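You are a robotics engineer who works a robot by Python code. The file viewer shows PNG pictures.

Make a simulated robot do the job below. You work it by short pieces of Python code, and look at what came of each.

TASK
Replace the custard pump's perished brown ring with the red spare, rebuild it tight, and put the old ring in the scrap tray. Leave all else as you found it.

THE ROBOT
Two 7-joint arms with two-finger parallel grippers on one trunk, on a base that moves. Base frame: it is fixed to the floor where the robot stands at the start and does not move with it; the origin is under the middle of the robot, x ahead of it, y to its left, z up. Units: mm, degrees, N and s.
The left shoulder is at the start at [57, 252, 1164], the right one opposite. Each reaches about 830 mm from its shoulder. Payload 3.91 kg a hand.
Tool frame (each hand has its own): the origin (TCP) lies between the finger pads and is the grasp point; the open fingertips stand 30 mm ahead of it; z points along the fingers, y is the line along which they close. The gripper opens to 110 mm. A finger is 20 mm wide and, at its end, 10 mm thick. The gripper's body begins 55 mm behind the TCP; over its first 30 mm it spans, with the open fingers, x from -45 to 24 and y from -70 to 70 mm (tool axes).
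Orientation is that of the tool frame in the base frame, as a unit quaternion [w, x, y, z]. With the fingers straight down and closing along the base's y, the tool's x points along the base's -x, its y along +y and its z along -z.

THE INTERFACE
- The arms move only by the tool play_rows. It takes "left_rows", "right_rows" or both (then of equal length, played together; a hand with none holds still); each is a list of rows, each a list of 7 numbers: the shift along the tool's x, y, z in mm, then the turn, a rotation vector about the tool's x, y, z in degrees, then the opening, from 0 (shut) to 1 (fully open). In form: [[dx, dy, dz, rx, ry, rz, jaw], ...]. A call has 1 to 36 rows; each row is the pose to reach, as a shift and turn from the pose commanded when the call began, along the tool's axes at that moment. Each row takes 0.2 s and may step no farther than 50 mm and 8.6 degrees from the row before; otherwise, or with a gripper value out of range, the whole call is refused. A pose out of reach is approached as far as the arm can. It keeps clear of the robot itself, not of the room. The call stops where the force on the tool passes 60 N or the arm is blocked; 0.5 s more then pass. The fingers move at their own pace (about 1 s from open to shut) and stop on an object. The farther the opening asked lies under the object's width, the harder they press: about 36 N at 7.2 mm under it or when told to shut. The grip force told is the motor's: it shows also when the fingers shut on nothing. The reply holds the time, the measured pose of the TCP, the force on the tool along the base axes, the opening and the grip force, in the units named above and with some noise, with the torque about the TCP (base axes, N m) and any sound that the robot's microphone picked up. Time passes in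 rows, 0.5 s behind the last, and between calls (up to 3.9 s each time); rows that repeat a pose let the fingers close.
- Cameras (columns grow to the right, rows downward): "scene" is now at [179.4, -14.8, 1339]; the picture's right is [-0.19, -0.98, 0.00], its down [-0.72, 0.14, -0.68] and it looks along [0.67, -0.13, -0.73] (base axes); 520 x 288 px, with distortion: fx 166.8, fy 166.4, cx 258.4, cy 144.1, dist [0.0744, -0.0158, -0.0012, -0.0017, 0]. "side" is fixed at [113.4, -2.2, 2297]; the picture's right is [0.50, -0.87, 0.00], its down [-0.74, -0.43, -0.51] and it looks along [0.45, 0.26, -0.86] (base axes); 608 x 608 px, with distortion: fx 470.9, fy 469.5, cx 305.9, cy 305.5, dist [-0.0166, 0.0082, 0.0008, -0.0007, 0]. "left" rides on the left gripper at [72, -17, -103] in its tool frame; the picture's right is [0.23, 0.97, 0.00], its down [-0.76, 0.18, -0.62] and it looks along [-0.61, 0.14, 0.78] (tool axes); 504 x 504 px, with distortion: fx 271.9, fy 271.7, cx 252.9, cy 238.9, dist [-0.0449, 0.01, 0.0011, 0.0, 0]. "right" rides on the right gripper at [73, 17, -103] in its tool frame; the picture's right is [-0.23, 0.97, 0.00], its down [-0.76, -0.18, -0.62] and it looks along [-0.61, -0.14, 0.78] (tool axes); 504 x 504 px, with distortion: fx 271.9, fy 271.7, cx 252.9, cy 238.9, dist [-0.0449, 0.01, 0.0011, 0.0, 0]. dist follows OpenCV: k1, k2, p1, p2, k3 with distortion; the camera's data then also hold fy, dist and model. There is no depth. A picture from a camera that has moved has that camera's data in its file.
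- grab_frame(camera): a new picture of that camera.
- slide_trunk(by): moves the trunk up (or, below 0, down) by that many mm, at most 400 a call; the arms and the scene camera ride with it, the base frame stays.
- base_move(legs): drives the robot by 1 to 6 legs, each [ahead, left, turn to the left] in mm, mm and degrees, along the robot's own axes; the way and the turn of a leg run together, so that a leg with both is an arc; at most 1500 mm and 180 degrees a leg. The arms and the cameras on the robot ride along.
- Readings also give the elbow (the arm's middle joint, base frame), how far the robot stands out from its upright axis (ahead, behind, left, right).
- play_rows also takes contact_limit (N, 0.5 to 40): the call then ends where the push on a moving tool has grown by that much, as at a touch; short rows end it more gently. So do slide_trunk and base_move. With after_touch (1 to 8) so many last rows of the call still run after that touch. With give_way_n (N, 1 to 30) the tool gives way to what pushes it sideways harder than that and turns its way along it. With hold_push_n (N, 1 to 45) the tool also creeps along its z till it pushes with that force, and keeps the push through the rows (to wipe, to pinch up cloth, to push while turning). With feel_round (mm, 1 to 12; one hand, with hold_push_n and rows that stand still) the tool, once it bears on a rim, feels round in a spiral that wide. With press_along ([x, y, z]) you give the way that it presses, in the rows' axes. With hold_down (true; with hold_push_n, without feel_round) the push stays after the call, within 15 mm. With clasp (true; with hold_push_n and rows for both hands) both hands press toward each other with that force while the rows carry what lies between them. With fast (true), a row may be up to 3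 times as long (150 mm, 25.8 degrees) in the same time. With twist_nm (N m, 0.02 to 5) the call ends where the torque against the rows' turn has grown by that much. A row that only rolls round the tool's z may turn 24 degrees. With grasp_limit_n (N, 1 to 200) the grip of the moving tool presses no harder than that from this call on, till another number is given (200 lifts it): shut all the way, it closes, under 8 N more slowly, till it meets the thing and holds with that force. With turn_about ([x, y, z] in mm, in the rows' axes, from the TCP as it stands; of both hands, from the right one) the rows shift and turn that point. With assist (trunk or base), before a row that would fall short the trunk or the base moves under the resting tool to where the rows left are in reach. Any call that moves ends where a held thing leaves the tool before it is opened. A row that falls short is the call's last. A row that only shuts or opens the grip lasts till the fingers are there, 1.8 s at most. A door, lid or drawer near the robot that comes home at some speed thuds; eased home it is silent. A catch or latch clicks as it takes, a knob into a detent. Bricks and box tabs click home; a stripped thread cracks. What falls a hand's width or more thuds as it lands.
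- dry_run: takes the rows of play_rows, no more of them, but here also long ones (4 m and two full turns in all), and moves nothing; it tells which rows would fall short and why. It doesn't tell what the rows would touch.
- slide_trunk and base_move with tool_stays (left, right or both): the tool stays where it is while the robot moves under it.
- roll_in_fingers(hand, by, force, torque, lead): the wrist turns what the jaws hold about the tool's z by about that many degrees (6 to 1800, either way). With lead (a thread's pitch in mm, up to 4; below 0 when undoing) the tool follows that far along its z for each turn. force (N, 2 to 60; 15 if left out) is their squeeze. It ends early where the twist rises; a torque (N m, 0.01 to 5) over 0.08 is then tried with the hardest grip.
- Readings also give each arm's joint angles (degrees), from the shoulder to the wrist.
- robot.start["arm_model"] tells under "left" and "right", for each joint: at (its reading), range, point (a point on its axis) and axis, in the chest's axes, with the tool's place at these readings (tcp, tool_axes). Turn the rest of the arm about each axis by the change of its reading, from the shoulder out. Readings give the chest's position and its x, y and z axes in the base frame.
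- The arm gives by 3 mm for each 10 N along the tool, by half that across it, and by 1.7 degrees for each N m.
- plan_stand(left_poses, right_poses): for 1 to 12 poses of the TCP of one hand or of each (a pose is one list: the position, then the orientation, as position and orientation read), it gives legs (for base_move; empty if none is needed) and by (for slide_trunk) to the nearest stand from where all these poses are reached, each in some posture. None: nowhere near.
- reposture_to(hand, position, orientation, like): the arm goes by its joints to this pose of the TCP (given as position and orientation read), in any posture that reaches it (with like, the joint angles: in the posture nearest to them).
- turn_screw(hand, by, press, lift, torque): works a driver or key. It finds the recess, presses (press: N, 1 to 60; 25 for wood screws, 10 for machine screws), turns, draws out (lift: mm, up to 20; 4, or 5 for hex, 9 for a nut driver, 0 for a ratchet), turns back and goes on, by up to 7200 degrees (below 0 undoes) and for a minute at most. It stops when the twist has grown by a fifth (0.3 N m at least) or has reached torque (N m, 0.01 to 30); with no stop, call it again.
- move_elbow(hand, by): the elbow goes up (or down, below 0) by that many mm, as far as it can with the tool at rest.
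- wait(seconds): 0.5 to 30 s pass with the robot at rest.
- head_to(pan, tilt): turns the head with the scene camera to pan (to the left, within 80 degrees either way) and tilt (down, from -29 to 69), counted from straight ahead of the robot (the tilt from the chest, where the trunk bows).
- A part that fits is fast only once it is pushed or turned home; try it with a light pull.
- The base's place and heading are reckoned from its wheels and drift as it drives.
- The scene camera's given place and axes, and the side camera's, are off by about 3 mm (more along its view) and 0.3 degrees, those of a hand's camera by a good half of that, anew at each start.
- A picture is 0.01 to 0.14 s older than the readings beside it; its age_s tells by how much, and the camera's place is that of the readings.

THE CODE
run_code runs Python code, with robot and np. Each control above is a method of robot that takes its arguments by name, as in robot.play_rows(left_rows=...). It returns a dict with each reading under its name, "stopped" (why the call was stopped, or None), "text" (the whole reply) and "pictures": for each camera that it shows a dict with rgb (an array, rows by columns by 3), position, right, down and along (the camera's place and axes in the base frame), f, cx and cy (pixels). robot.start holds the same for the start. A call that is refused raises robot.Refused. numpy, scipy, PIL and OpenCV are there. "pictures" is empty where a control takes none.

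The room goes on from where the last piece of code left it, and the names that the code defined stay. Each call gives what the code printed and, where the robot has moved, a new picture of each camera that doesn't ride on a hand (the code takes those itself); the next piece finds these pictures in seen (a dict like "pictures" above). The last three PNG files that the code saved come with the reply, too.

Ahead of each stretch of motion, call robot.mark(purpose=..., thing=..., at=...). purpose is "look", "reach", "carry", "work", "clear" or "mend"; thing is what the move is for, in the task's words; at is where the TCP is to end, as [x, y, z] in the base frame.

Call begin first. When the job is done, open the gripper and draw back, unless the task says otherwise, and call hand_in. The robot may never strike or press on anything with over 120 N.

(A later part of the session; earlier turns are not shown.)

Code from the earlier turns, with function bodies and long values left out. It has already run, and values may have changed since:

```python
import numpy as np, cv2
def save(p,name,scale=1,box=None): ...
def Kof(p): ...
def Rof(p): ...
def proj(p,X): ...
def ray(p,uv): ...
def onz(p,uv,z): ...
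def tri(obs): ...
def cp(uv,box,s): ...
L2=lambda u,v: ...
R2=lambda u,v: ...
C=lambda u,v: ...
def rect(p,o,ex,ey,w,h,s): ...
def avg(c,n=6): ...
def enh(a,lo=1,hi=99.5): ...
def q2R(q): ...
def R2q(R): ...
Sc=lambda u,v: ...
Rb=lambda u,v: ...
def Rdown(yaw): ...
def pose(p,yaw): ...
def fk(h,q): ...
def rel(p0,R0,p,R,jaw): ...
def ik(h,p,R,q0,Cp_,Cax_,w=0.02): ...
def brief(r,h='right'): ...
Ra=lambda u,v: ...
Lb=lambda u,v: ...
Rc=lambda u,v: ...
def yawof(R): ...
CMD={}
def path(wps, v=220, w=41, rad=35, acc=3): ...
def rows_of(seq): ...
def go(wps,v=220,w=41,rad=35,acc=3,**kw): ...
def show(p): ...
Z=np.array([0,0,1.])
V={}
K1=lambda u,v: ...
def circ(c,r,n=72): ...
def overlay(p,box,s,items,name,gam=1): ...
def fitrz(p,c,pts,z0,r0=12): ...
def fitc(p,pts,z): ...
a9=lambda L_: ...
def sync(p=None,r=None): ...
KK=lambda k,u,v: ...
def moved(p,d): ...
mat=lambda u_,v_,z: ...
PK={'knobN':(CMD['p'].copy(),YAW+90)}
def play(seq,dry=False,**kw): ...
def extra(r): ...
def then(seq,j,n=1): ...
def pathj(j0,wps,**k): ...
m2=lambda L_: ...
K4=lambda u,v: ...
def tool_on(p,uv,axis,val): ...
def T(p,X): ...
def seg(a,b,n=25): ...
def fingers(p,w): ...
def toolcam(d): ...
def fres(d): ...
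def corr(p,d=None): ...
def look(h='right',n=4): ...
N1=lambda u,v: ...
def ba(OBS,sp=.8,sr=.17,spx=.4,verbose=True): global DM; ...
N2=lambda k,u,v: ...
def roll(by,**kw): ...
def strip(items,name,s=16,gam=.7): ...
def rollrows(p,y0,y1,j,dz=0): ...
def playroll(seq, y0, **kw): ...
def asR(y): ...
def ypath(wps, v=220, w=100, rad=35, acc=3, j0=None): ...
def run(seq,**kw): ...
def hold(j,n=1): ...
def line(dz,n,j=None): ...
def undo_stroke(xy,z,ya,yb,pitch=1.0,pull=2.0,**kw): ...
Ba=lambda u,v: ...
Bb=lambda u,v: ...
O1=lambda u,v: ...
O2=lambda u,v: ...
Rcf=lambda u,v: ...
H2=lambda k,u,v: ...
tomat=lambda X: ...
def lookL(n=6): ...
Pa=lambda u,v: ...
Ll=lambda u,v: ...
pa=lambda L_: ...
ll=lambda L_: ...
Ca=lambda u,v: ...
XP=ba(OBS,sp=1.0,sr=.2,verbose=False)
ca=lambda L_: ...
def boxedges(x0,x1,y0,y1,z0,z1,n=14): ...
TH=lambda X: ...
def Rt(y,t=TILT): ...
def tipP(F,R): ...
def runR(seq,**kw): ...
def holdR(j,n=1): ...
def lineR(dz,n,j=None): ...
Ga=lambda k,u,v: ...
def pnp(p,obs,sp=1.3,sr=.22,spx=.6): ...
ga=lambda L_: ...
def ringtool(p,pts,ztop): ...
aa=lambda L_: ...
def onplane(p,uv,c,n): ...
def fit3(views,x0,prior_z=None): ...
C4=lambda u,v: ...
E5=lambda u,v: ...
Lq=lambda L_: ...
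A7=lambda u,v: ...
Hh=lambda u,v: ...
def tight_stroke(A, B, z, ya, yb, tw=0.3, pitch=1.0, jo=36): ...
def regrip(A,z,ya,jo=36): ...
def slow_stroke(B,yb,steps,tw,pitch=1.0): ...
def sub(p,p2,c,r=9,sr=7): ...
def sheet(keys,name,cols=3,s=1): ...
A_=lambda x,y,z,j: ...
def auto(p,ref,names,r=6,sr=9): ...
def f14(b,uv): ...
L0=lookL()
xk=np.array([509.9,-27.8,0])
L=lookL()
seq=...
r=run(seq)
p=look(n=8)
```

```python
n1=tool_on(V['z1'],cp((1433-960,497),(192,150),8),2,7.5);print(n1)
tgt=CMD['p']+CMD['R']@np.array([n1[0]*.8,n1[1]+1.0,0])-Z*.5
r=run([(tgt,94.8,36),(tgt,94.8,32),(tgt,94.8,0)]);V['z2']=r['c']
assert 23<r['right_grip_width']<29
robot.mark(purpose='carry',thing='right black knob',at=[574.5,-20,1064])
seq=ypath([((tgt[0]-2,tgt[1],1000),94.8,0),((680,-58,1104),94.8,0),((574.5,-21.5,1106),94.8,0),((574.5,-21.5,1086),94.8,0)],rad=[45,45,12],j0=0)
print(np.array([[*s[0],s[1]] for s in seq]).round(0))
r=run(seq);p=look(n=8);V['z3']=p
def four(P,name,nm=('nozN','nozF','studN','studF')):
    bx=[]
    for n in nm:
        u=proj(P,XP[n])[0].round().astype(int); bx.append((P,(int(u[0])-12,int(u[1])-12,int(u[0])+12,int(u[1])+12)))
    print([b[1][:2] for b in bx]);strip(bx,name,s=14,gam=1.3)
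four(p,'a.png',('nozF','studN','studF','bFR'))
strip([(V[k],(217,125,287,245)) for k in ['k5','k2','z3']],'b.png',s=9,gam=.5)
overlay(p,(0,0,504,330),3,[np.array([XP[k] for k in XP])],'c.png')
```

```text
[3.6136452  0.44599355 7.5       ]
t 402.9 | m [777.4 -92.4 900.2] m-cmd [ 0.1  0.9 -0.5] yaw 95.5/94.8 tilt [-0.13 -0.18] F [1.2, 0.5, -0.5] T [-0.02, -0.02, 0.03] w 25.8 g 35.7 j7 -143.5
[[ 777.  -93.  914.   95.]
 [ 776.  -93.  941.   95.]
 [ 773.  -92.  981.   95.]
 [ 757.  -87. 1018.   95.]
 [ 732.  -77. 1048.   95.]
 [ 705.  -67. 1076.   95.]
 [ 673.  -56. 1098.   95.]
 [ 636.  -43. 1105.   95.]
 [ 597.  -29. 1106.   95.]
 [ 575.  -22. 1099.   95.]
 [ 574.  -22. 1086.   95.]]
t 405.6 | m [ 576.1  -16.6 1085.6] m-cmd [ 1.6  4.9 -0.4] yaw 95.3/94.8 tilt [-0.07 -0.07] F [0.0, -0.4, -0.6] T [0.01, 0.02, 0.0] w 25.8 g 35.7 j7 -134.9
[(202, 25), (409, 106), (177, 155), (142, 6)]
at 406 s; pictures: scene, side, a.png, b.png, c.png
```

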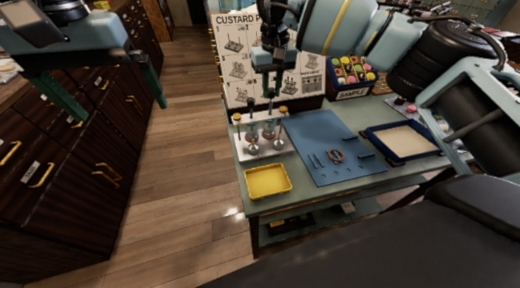

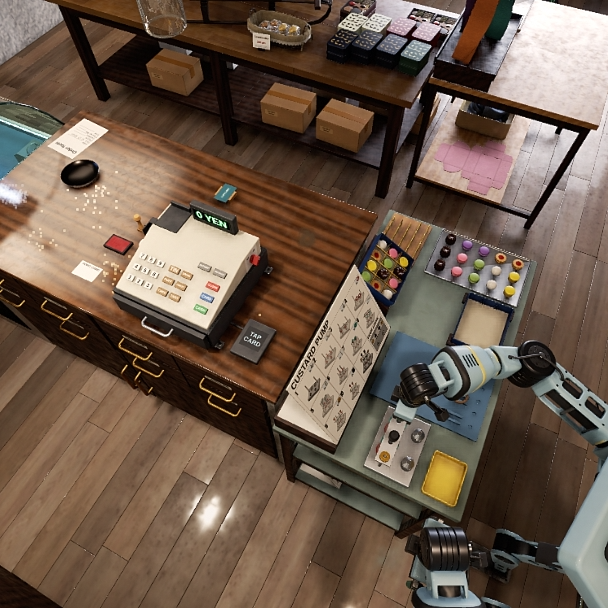

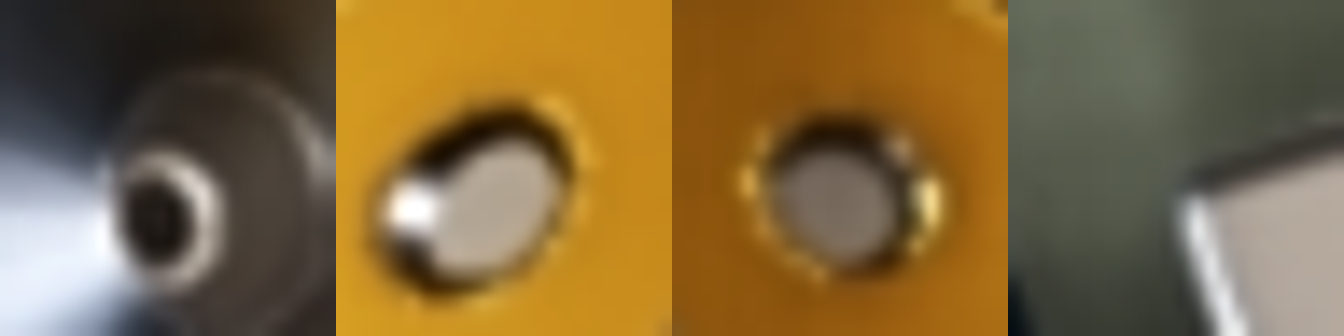

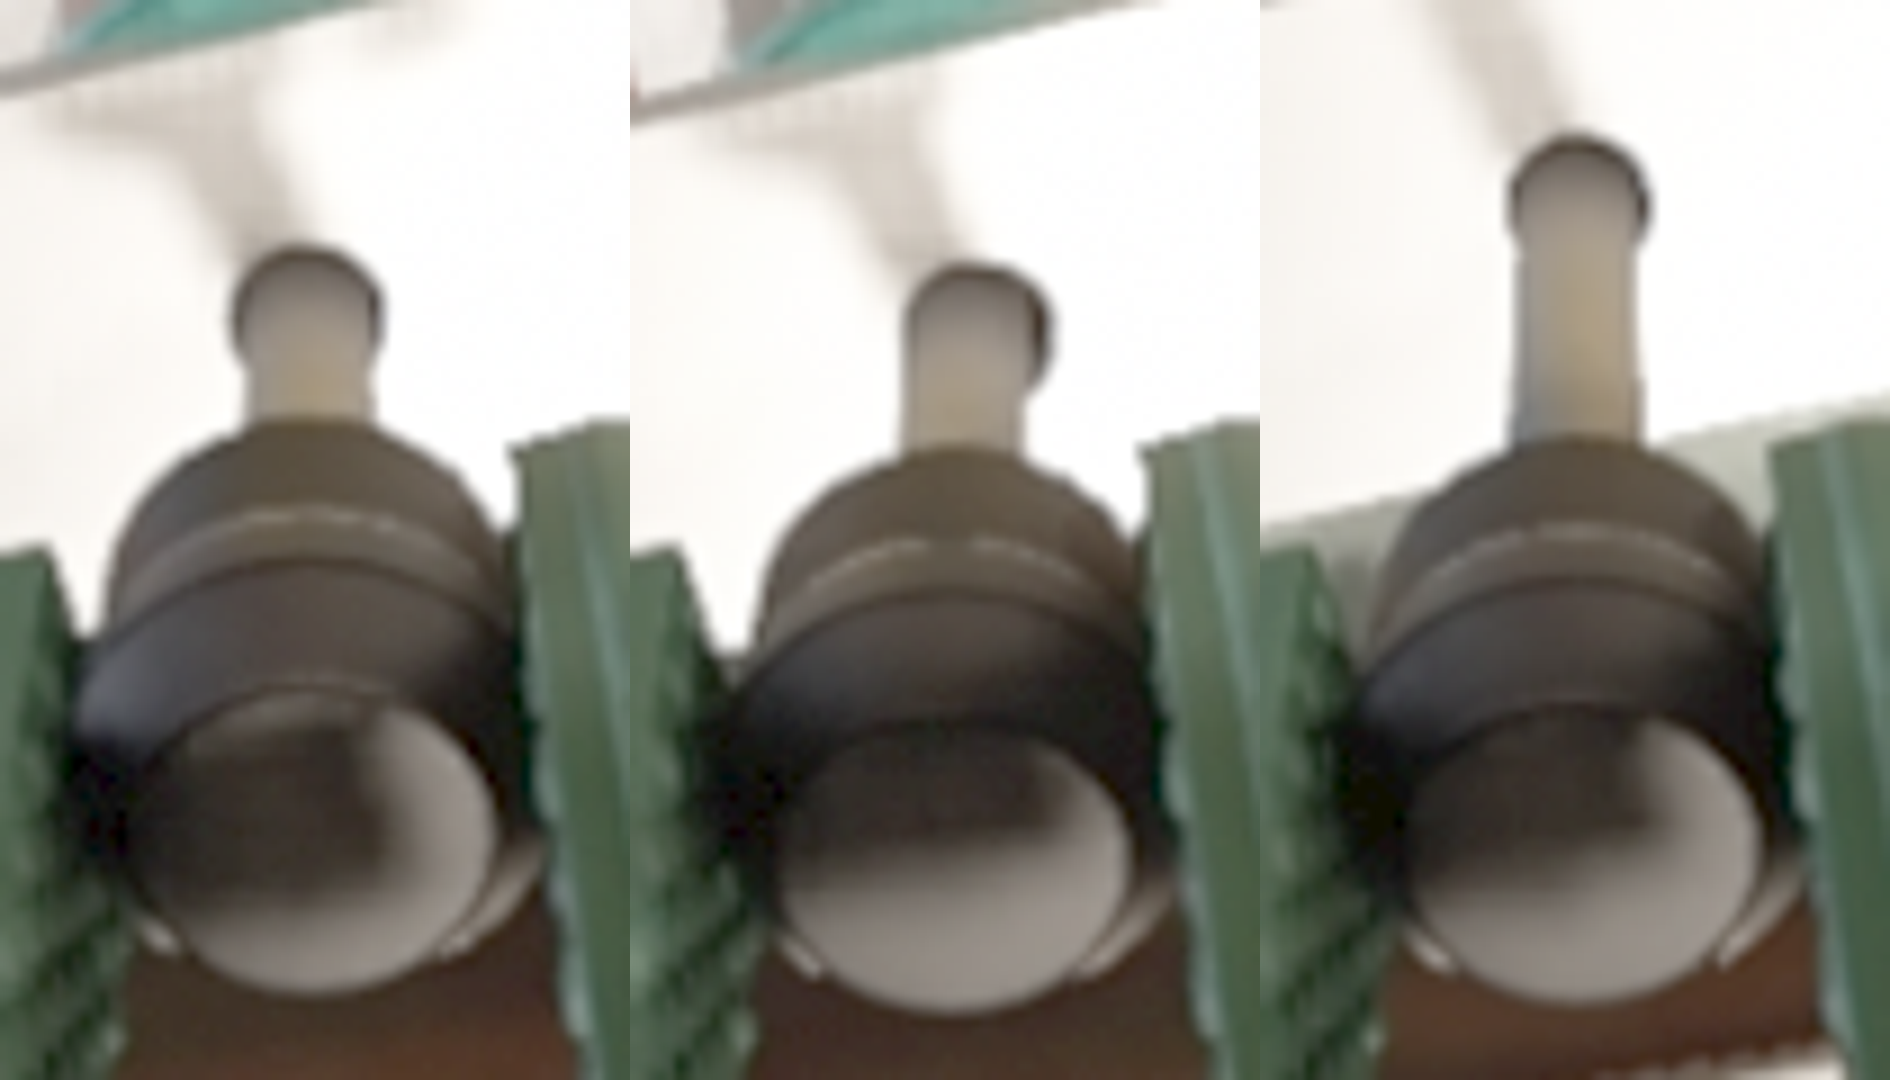

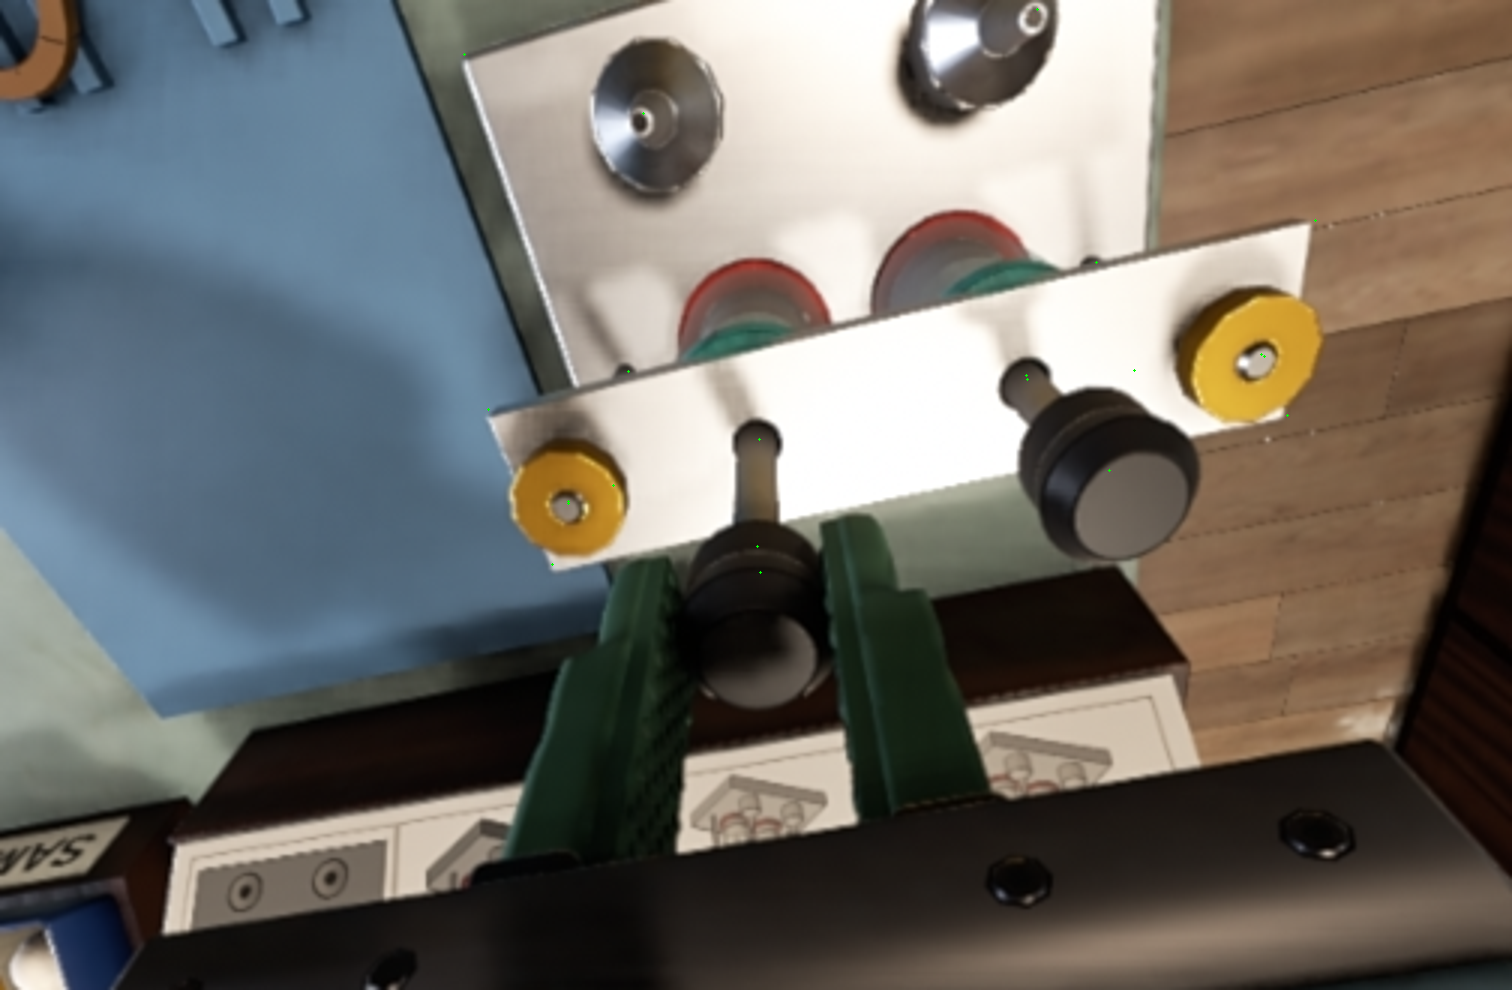

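```python
qz=pnp(V['z3'],{'nozF':f14((202,25),(160,220)),'studN':f14((409,106),(492-336,207)),'studF':f14((177,155),(840-672,205)),'nozN':cp((1033,17),(0,0),3)})
print((qz['tp']+qz['tR'][:,2]*35).round(2))
for k,uv in (('k5',(310,842)),('k2',(953-630,866)),('z3',(1580-1260,853))): print(k,tool_on(V[k],cp(uv,(217,125),9),2,7).round(2))
c=look(n=8);print(c['tp'].round(1), sub(V['z3'],c,(189,169),r=10,sr=5))
```

```text
pnp shift [-0.63 -1.15 -0.11 -0.09  0.04 -0.04] res [ 0.4 -0.5 -0.1  0.1 -0.   0.3 -0.2 -0.1] TCP [ 575.1  -17.3 1085.4] minus cmd [ 0.6  4.2 -0.6] tip [ 575.1  -17.4 1055.4]
[ 575.06  -17.44 1050.39]
k5 [ 0.23 -0.14  7.  ]
k2 [-1.12 -1.15  7.  ]
z3 [-0.52  0.18  7.  ]
[ 575.8  -16.2 1085.5] (array([0., 0.]), 1.0)
at 406 s; pictures: none, as the robot has not moved
```

```python
xk=np.array([574.4,-23.6,0])
r=run([(xk+Z*1084,94.8,0),(xk+Z*1082.3,94.8,0)])
p=look(n=8);V['z4']=p
o={'nozF':f14((202,25),(160,220)),'studN':f14((409,106),(492-336,207)),'studF':f14((177,155),(840-672,205))}
o2={}
for k,uv in o.items():
    d,v=sub(V['z3'],p,uv,r=7,sr=11);o2[k]=np.array(uv)+d;print(k,d,v)
q=pnp(p,o2);print((q['tp']+q['tR']@np.array([-.5,.15,35])).round(2))
```

```text
t 406.4 | m [ 574.8  -21.3 1082.8] m-cmd [0.4 2.3 0.5] yaw 95.5/94.8 tilt [-0.11 -0.27] F [-0.9, 0.1, 0.1] T [0.0, 0.01, 0.01] w 25.8 g 36.0 j7 -134.1
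nozF [-0.625  6.625] 0.98
studN [0.5   8.125] 0.98
studF [-0.875  7.25 ] 0.97
pnp shift [-0.27  0.39 -1.63  0.03 -0.01 -0.07] res [ 0.6 -0.1 -0.6 -0.1  0.1  0.1] TCP [ 574.3  -21.  1081.5] minus cmd [-0.1  2.6 -0.8] tip [ 574.2  -21.1 1051.5]
[ 573.99  -20.62 1046.49]
at 406 s; pictures: scene, side
```

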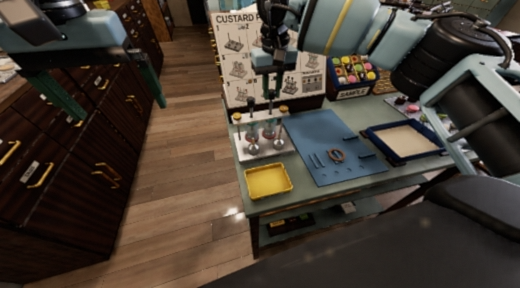

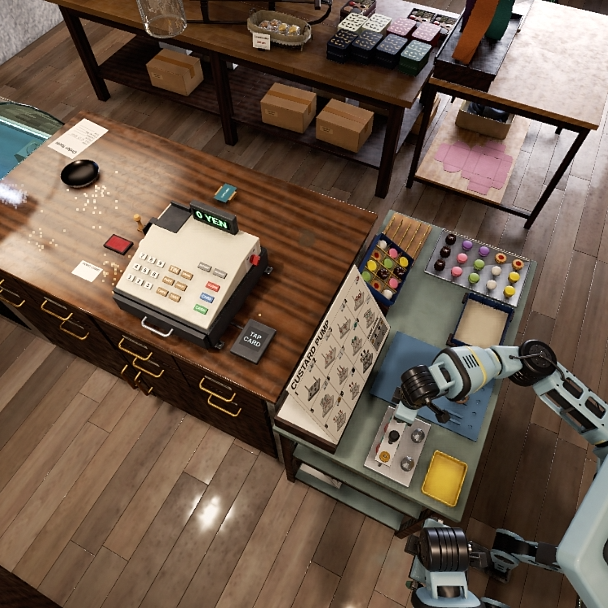

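```python
xk=np.array([575.0,-23.0,0])
seq=[(xk+Z*z,94.8,0) for z in (1081,1079,1077,1074,1071,1068,1066,1064,1062,1060,1058.5)]
r=run(seq,contact_limit=16)
p=look();V['z5']=p
strip([(V['k5'],(152,110,312,260)),(p,(152,110,312,260))],'a.png',s=6,gam=.7)
```

```text
t 408.8 | m [ 575.   -22.2 1065.6] m-cmd [0.  0.8 7.1] yaw 95.3/94.8 tilt [-0.17  0.23] F [1.2, 3.5, 13.9] T [-0.01, -0.1, 0.01] w 25.8 g 36.1 j7 -133.3
   > heard: snap
at 409 s; pictures: scene, side, a.png
```

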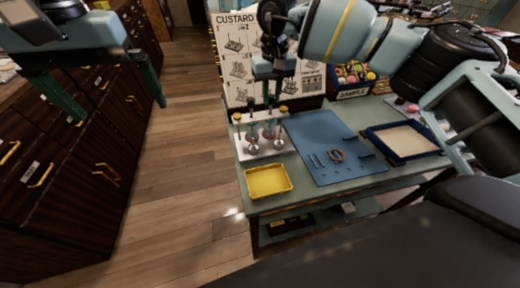

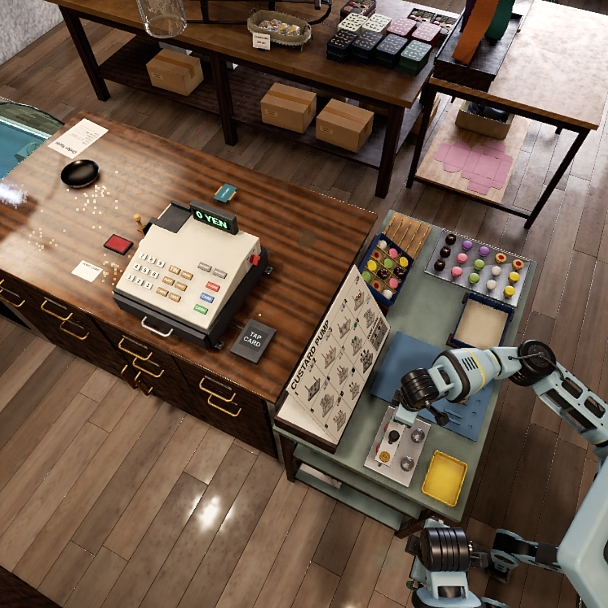

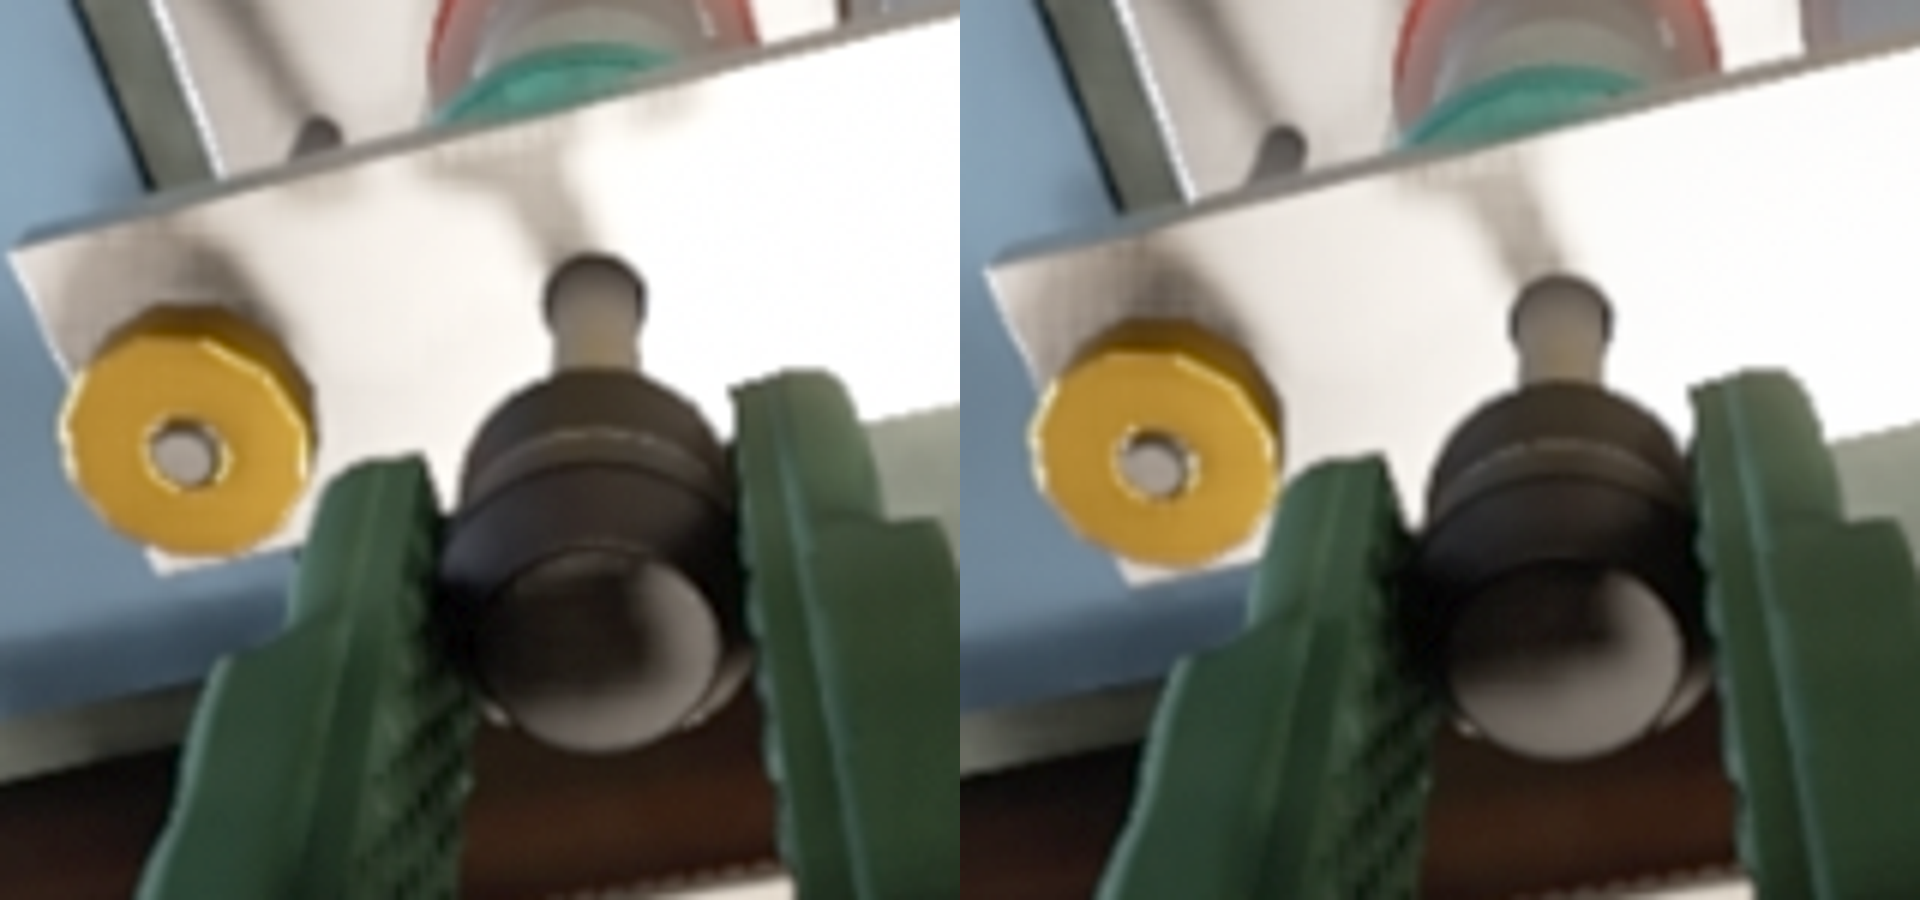

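```python
robot.mark(purpose='work',thing='right black knob',at=[575.1,-22.6,1076])
L0=lookL()
xk=np.array([575.1,-22.6,0])
r=run([(xk+Z*z,94.8,0) for z in (1065,1072,1076)])
L=lookL();V['z6']=r['c']
strip([(L0,(0,90,90,190)),(L,(0,90,90,190))],'a.png',s=8,gam=1.0)
overlay(V['z2'],(100,0,400,260),4,[circ(np.array([788,-150,881.5]),27),circ(np.array([788,-150,881.5]),19)],'b.png',gam=.7)
print(PK['old'])
P=V['p1'];overlay(P,(0,50,220,260),5,[np.array([[532+u,-207+v,885] for u in (-62,0,62) for v in (-47,0,47)]),circ(np.array([532,-207,868]),27)],'c.png')
```

```text
t 409.7 | m [ 575.6  -22.2 1074.7] m-cmd [ 0.5  0.4 -1.3] yaw 95.4/94.8 tilt [-0.24 -0.29] F [-0.4, -0.1, -0.3] T [0.0, -0.01, -0.01] w 25.8 g 35.9 j7 -133.8
(array([ 788.3773323 , -152.92944346,  907.24365192]), array([ 789.28417802, -153.98418582,  907.24365192]))
at 410 s; pictures: scene, side, a.png, b.png, c.png
```

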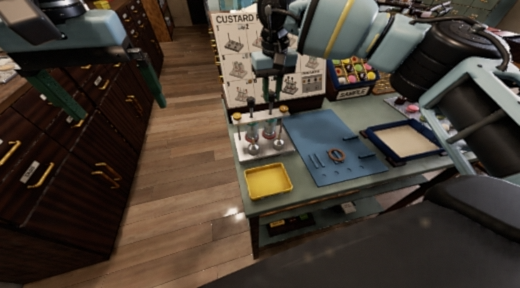

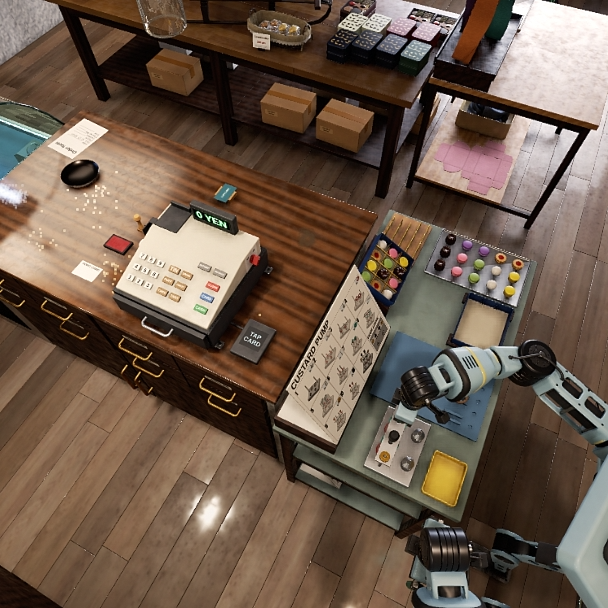

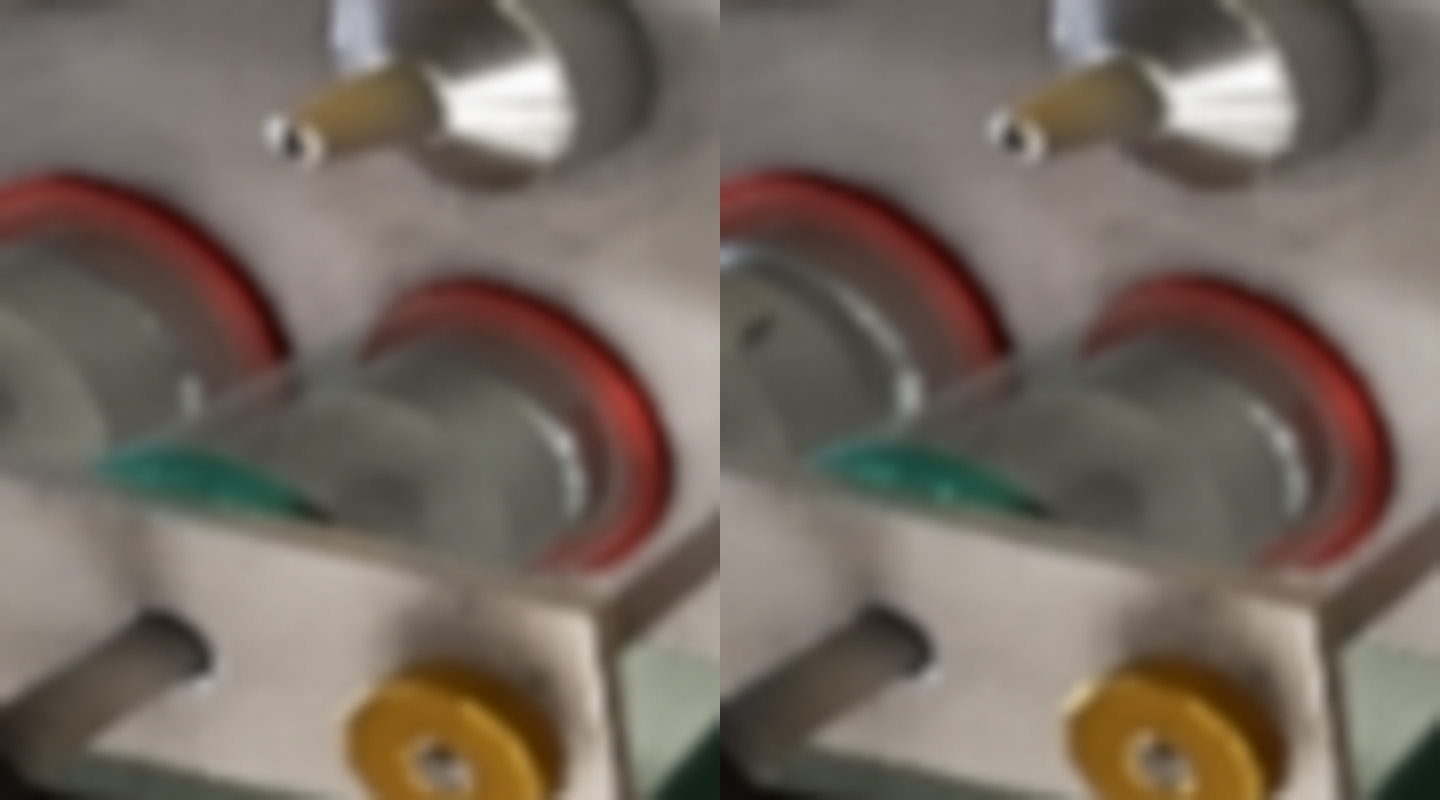

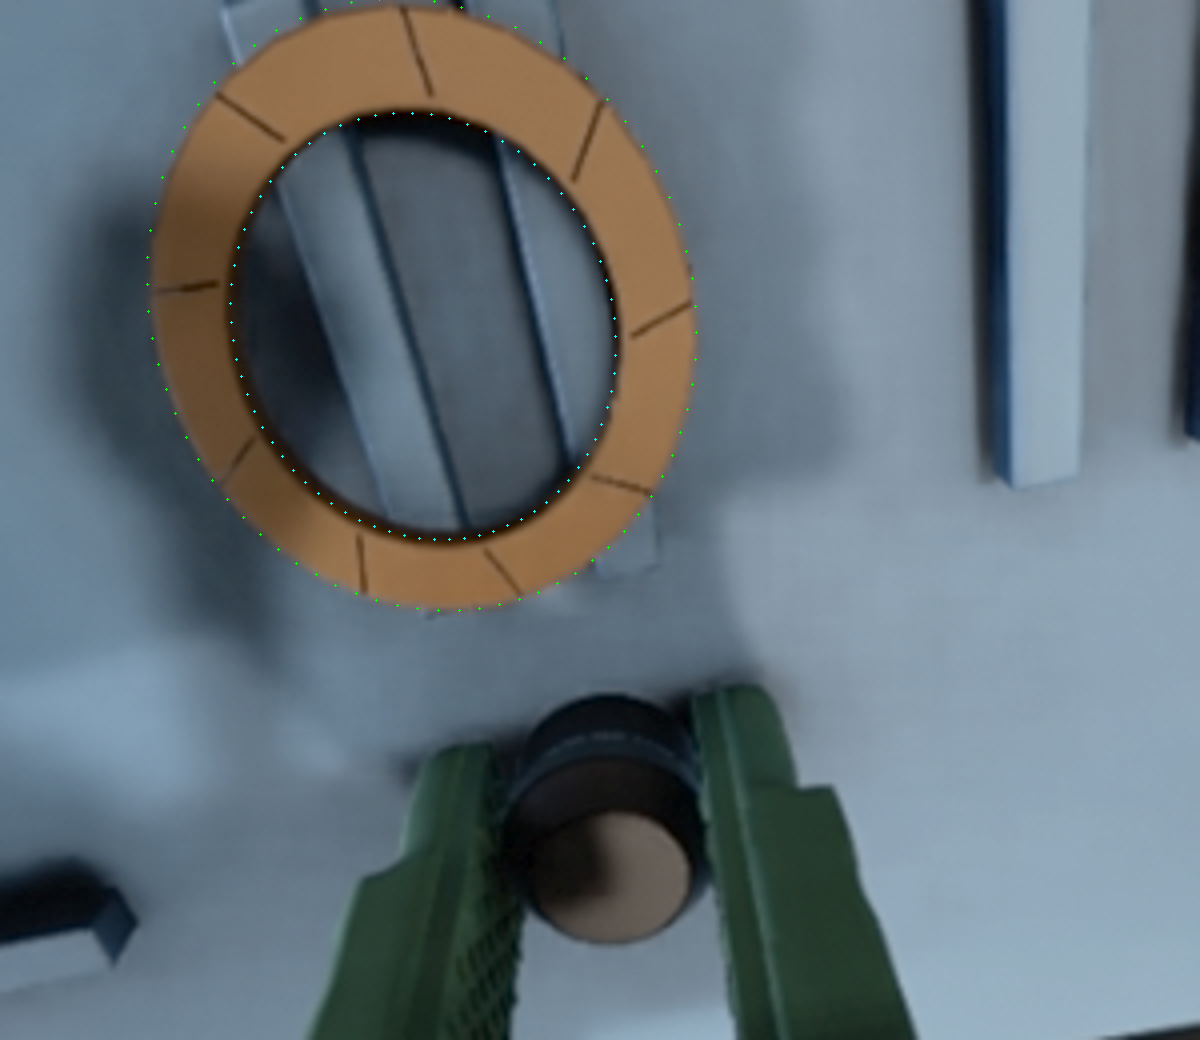

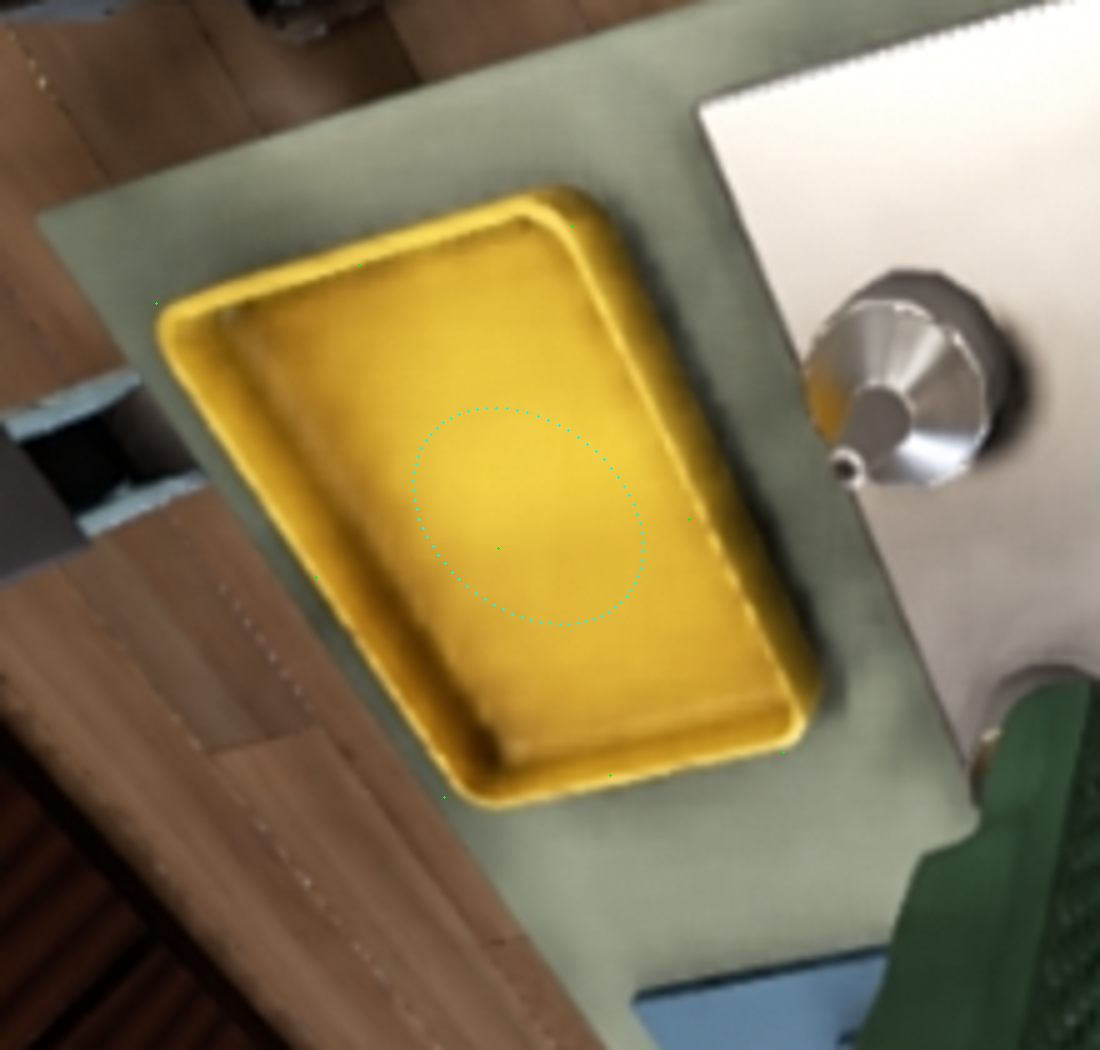

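```python
r=run([(xk+Z*z,94.8,0) for z in (1072,1066.5,1064.3)]+[(xk+Z*1064.3,94.8,40)])
robot.mark(purpose='reach',thing='old brown ring',at=[788,-151,905])
seq=ypath([((xk[0],xk[1],1106),94.8,40),((680,-86,1095),94.8,60),((788,-151,985),94.8,66),((788,-151,905.3),94.8,66)],rad=[12,60,45],j0=40)
print(np.array([[*s[0],s[1],s[2]] for s in seq]).round(0))
r=run(seq);p=look(n=8);V['r1']=p
overlay(p,(130,80,380,300),4,[circ(np.array([788,-150,881.5]),27),np.array([p['tp']+p['tR']@np.array([27*np.cos(a),27*np.sin(a),23.5]) for a in np.linspace(0,6.28,60)])],'a.png',gam=.7)
```

```text
t 410.8 | m [ 574.4  -21.  1064.5] m-cmd [-0.7  1.6  0.2] yaw 95.4/94.8 tilt [-0.16 -0.15] F [-0.7, 0.6, 0.1] T [0.05, 0.0, 0.02] w 39.8 g 0.2 j7 -133.7
[[ 575.  -23. 1078.   95.   40.]
 [ 578.  -24. 1103.   95.   40.]
 [ 612.  -45. 1102.   95.   47.]
 [ 646.  -65. 1098.   95.   54.]
 [ 678.  -85. 1086.   95.   60.]
 [ 708. -103. 1066.   95.   62.]
 [ 734. -118. 1040.   95.   63.]
 [ 759. -134. 1014.   95.   64.]
 [ 781. -147.  984.   95.   66.]
 [ 788. -151.  945.   95.   66.]
 [ 788. -151.  919.   95.   66.]
 [ 788. -151.  905.   95.   66.]]
t 413.7 | m [ 787.9 -150.5  903.8] m-cmd [-0.1  0.5 -1.5] yaw 95.5/94.8 tilt [-0.37 -0.58] F [-0.4, -0.3, -0.3] T [0.02, 0.01, 0.03] w 65.8 g 0.1 j7 -139.3
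at 414 s; pictures: scene, side, a.png
```

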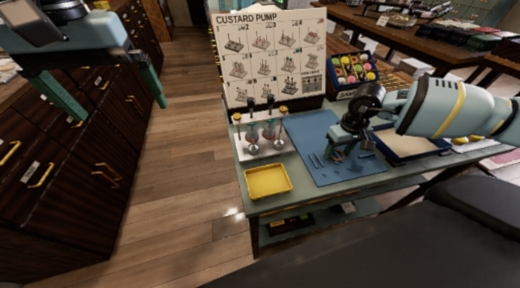

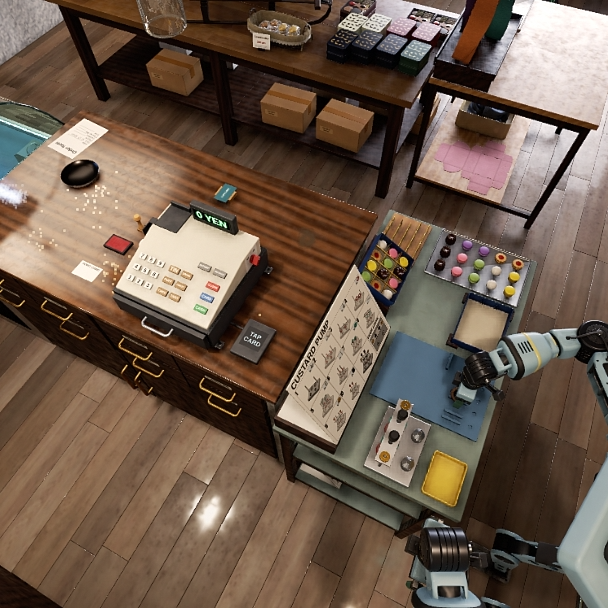

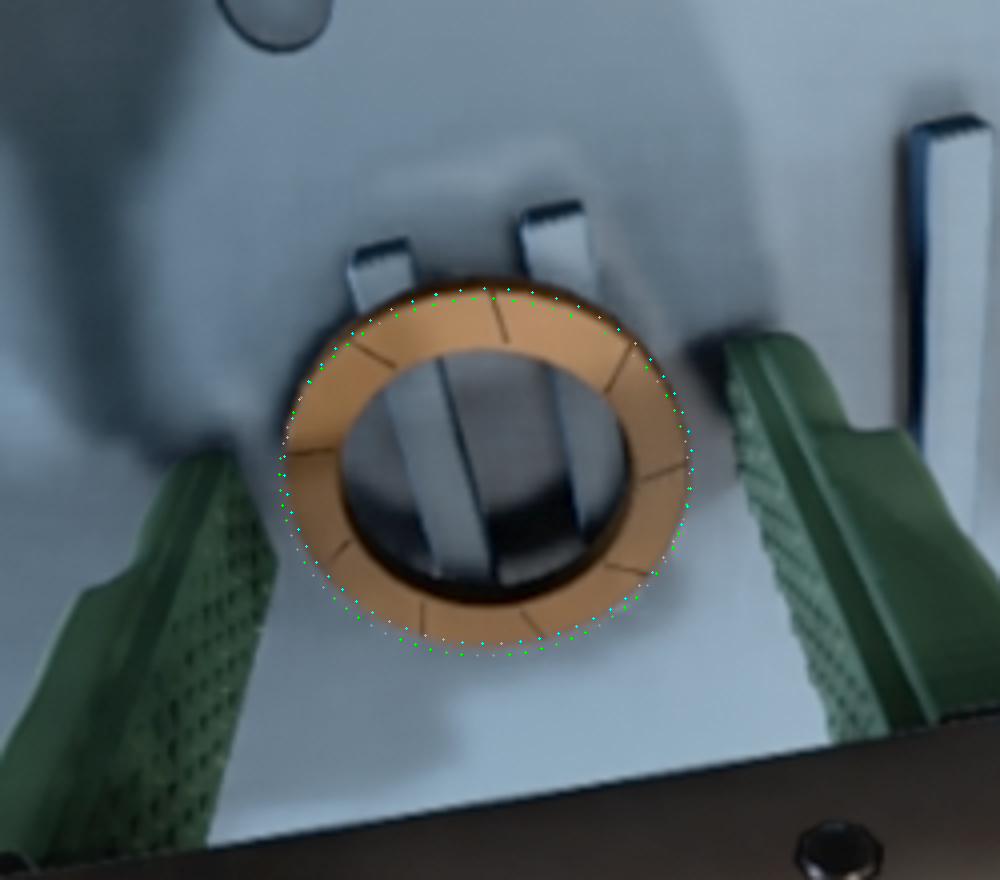

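```python
r=run(hold(0),grasp_limit_n=12);V['r2']=r['c']
assert 48<r['right_grip_width']<57
robot.mark(purpose='carry',thing='old brown ring',at=[532,-206,897])
seq=ypath([((786,-152,960),94.8,0),((532,-206,960),94.8,0),((532,-206,905),94.8,0)],rad=30,j0=0)
r=run(seq);p=look(n=8);V['r3']=p
overlay(p,(0,0,504,330),3,[circ(np.array([532,-207,866]),27)],'a.png',gam=.8)
```

```text
t 414.9 | m [ 787.8 -148.5  904.1] m-cmd [-0.2  2.5 -1.2] yaw 95.4/94.8 tilt [-0.42 -0.5 ] F [0.1, -0.7, -0.3] T [0.02, -0.01, -0.01] w 53.4 g 10.0 j7 -139.4
t 417.5 | m [ 534.8 -205.7  907.1] m-cmd [2.8 0.3 2.1] yaw 95.4/94.8 tilt [-0.14 -0.4 ] F [0.5, -0.8, 0.3] T [-0.01, 0.03, 0.0] w 53.4 g 9.9 j7 -98.2
at 418 s; pictures: scene, side, a.png
```

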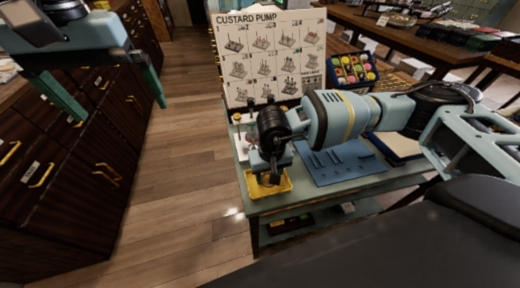

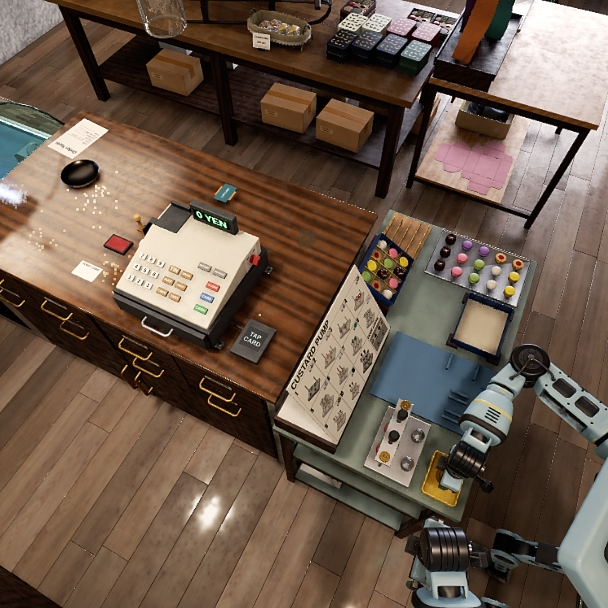

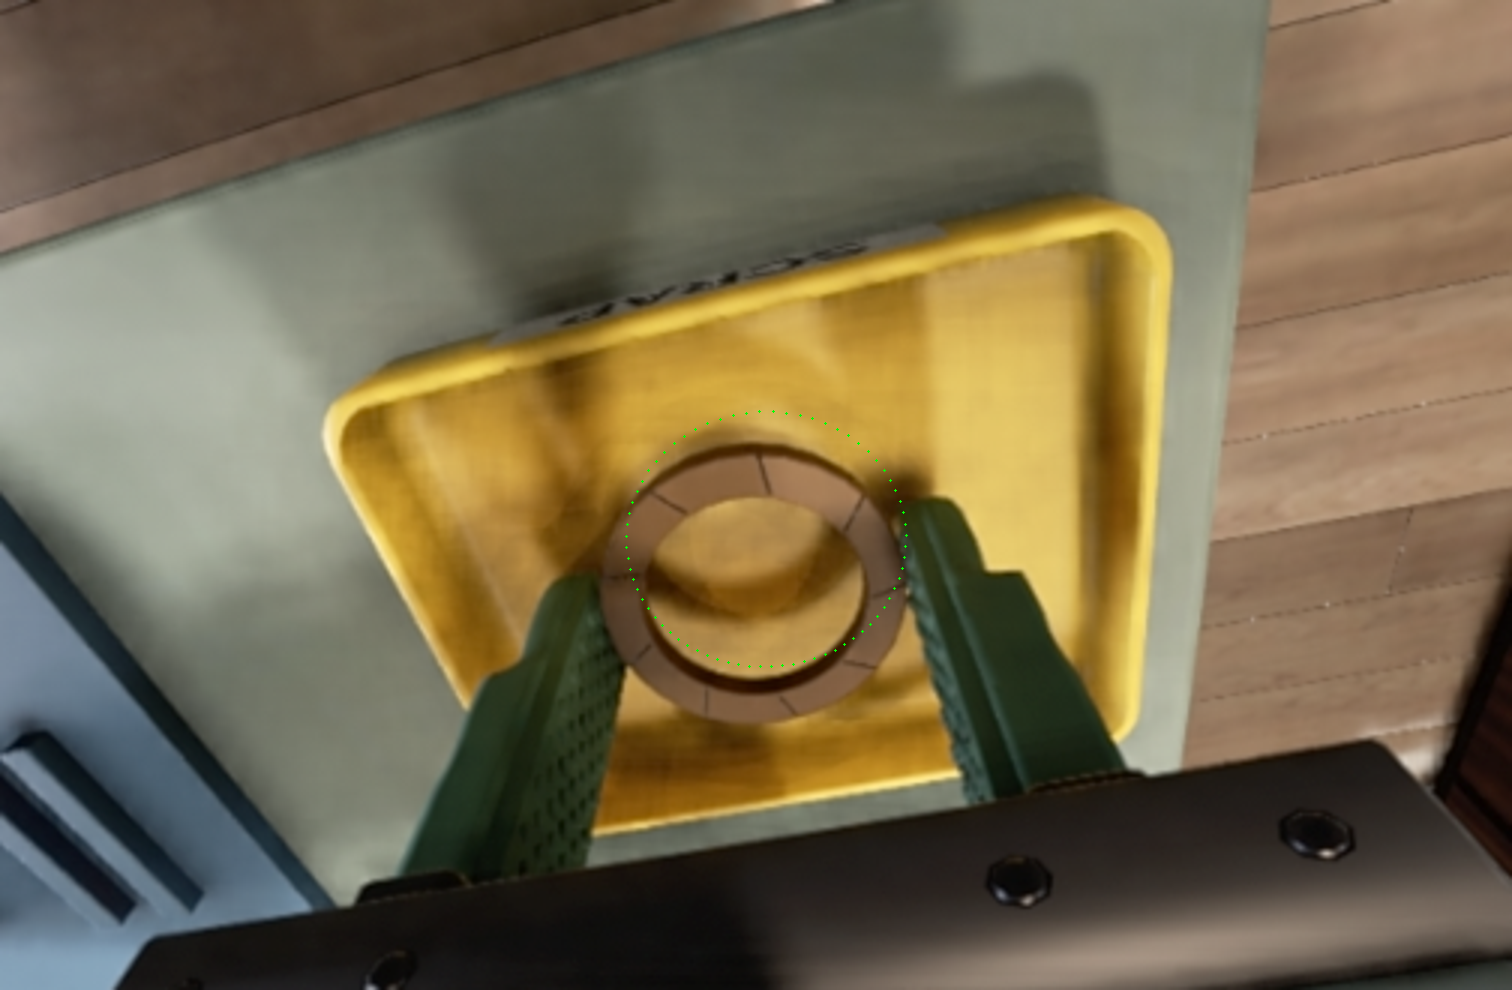

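```python
p0=CMD['p'].copy()
seq=[(np.array([p0[0],p0[1],z]),94.8,0) for z in (902,899,896.5,894.5,892.5,890.5)]
r=run(seq,contact_limit=3);V['r4']=r['c']
print(r['m'])
assert r['m'][2]<900
robot.mark(purpose='clear',thing='old brown ring',at=[740,-270,1060])
p0=CMD['p'].copy()+Z*1.0
r=run([(p0,94.8,0),(p0,94.8,66)],grasp_limit_n=200);V['r5']=r['c']
seq=ypath([((p0[0],p0[1],985),94.8,70),((740,-270,1060),94.8,110)],rad=45,j0=66)
r=run(seq)
S=avg('scene',8);sd=avg('side',8);L=lookL()
strip([(S,(215,85,315,205))],'a.png',s=9,gam=.9)
strip([(sd,(355,385,485,515))],'b.png',s=8,gam=.9)
strip([(V['k1L'],(0,0,150,230)),(L,(0,0,150,230))],'c.png',s=5,gam=.8)
```

```text
t 419.5 | m [ 534.5 -206.8  894. ] m-cmd [ 2.5 -0.8  0. ] yaw 95.4/94.8 tilt [-0.2  -0.36] F [0.0, 0.4, 0.4] T [0.02, 0.0, 0.01] w 53.4 g 9.6 j7 -98.0
   > stopped in row 6 (right hand): the force on the tool changed by as much as was asked; the commanded pose now lies on the row's line, as far along as the tool got
[ 534.47877711 -206.77239141  894.00339789]
t 420.1 | m [ 533.  -206.7  895. ] m-cmd [ 1.  -0.7  0. ] yaw 95.3/94.8 tilt [-0.21 -0.46] F [1.3, -0.1, -0.2] T [0.0, 0.0, -0.02] w 66.4 g 0.0 j7 -98.0
t 422.7 | m [ 740.9 -268.3 1060.6] m-cmd [0.9 1.7 0.6] yaw 95.1/94.8 tilt [-0.29 -0.26] F [-0.5, 0.6, -0.8] T [-0.04, -0.01, -0.05] w 109.9 g 0.0 j7 -118.4
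at 423 s; pictures: scene, side, a.png, b.png, c.png
```

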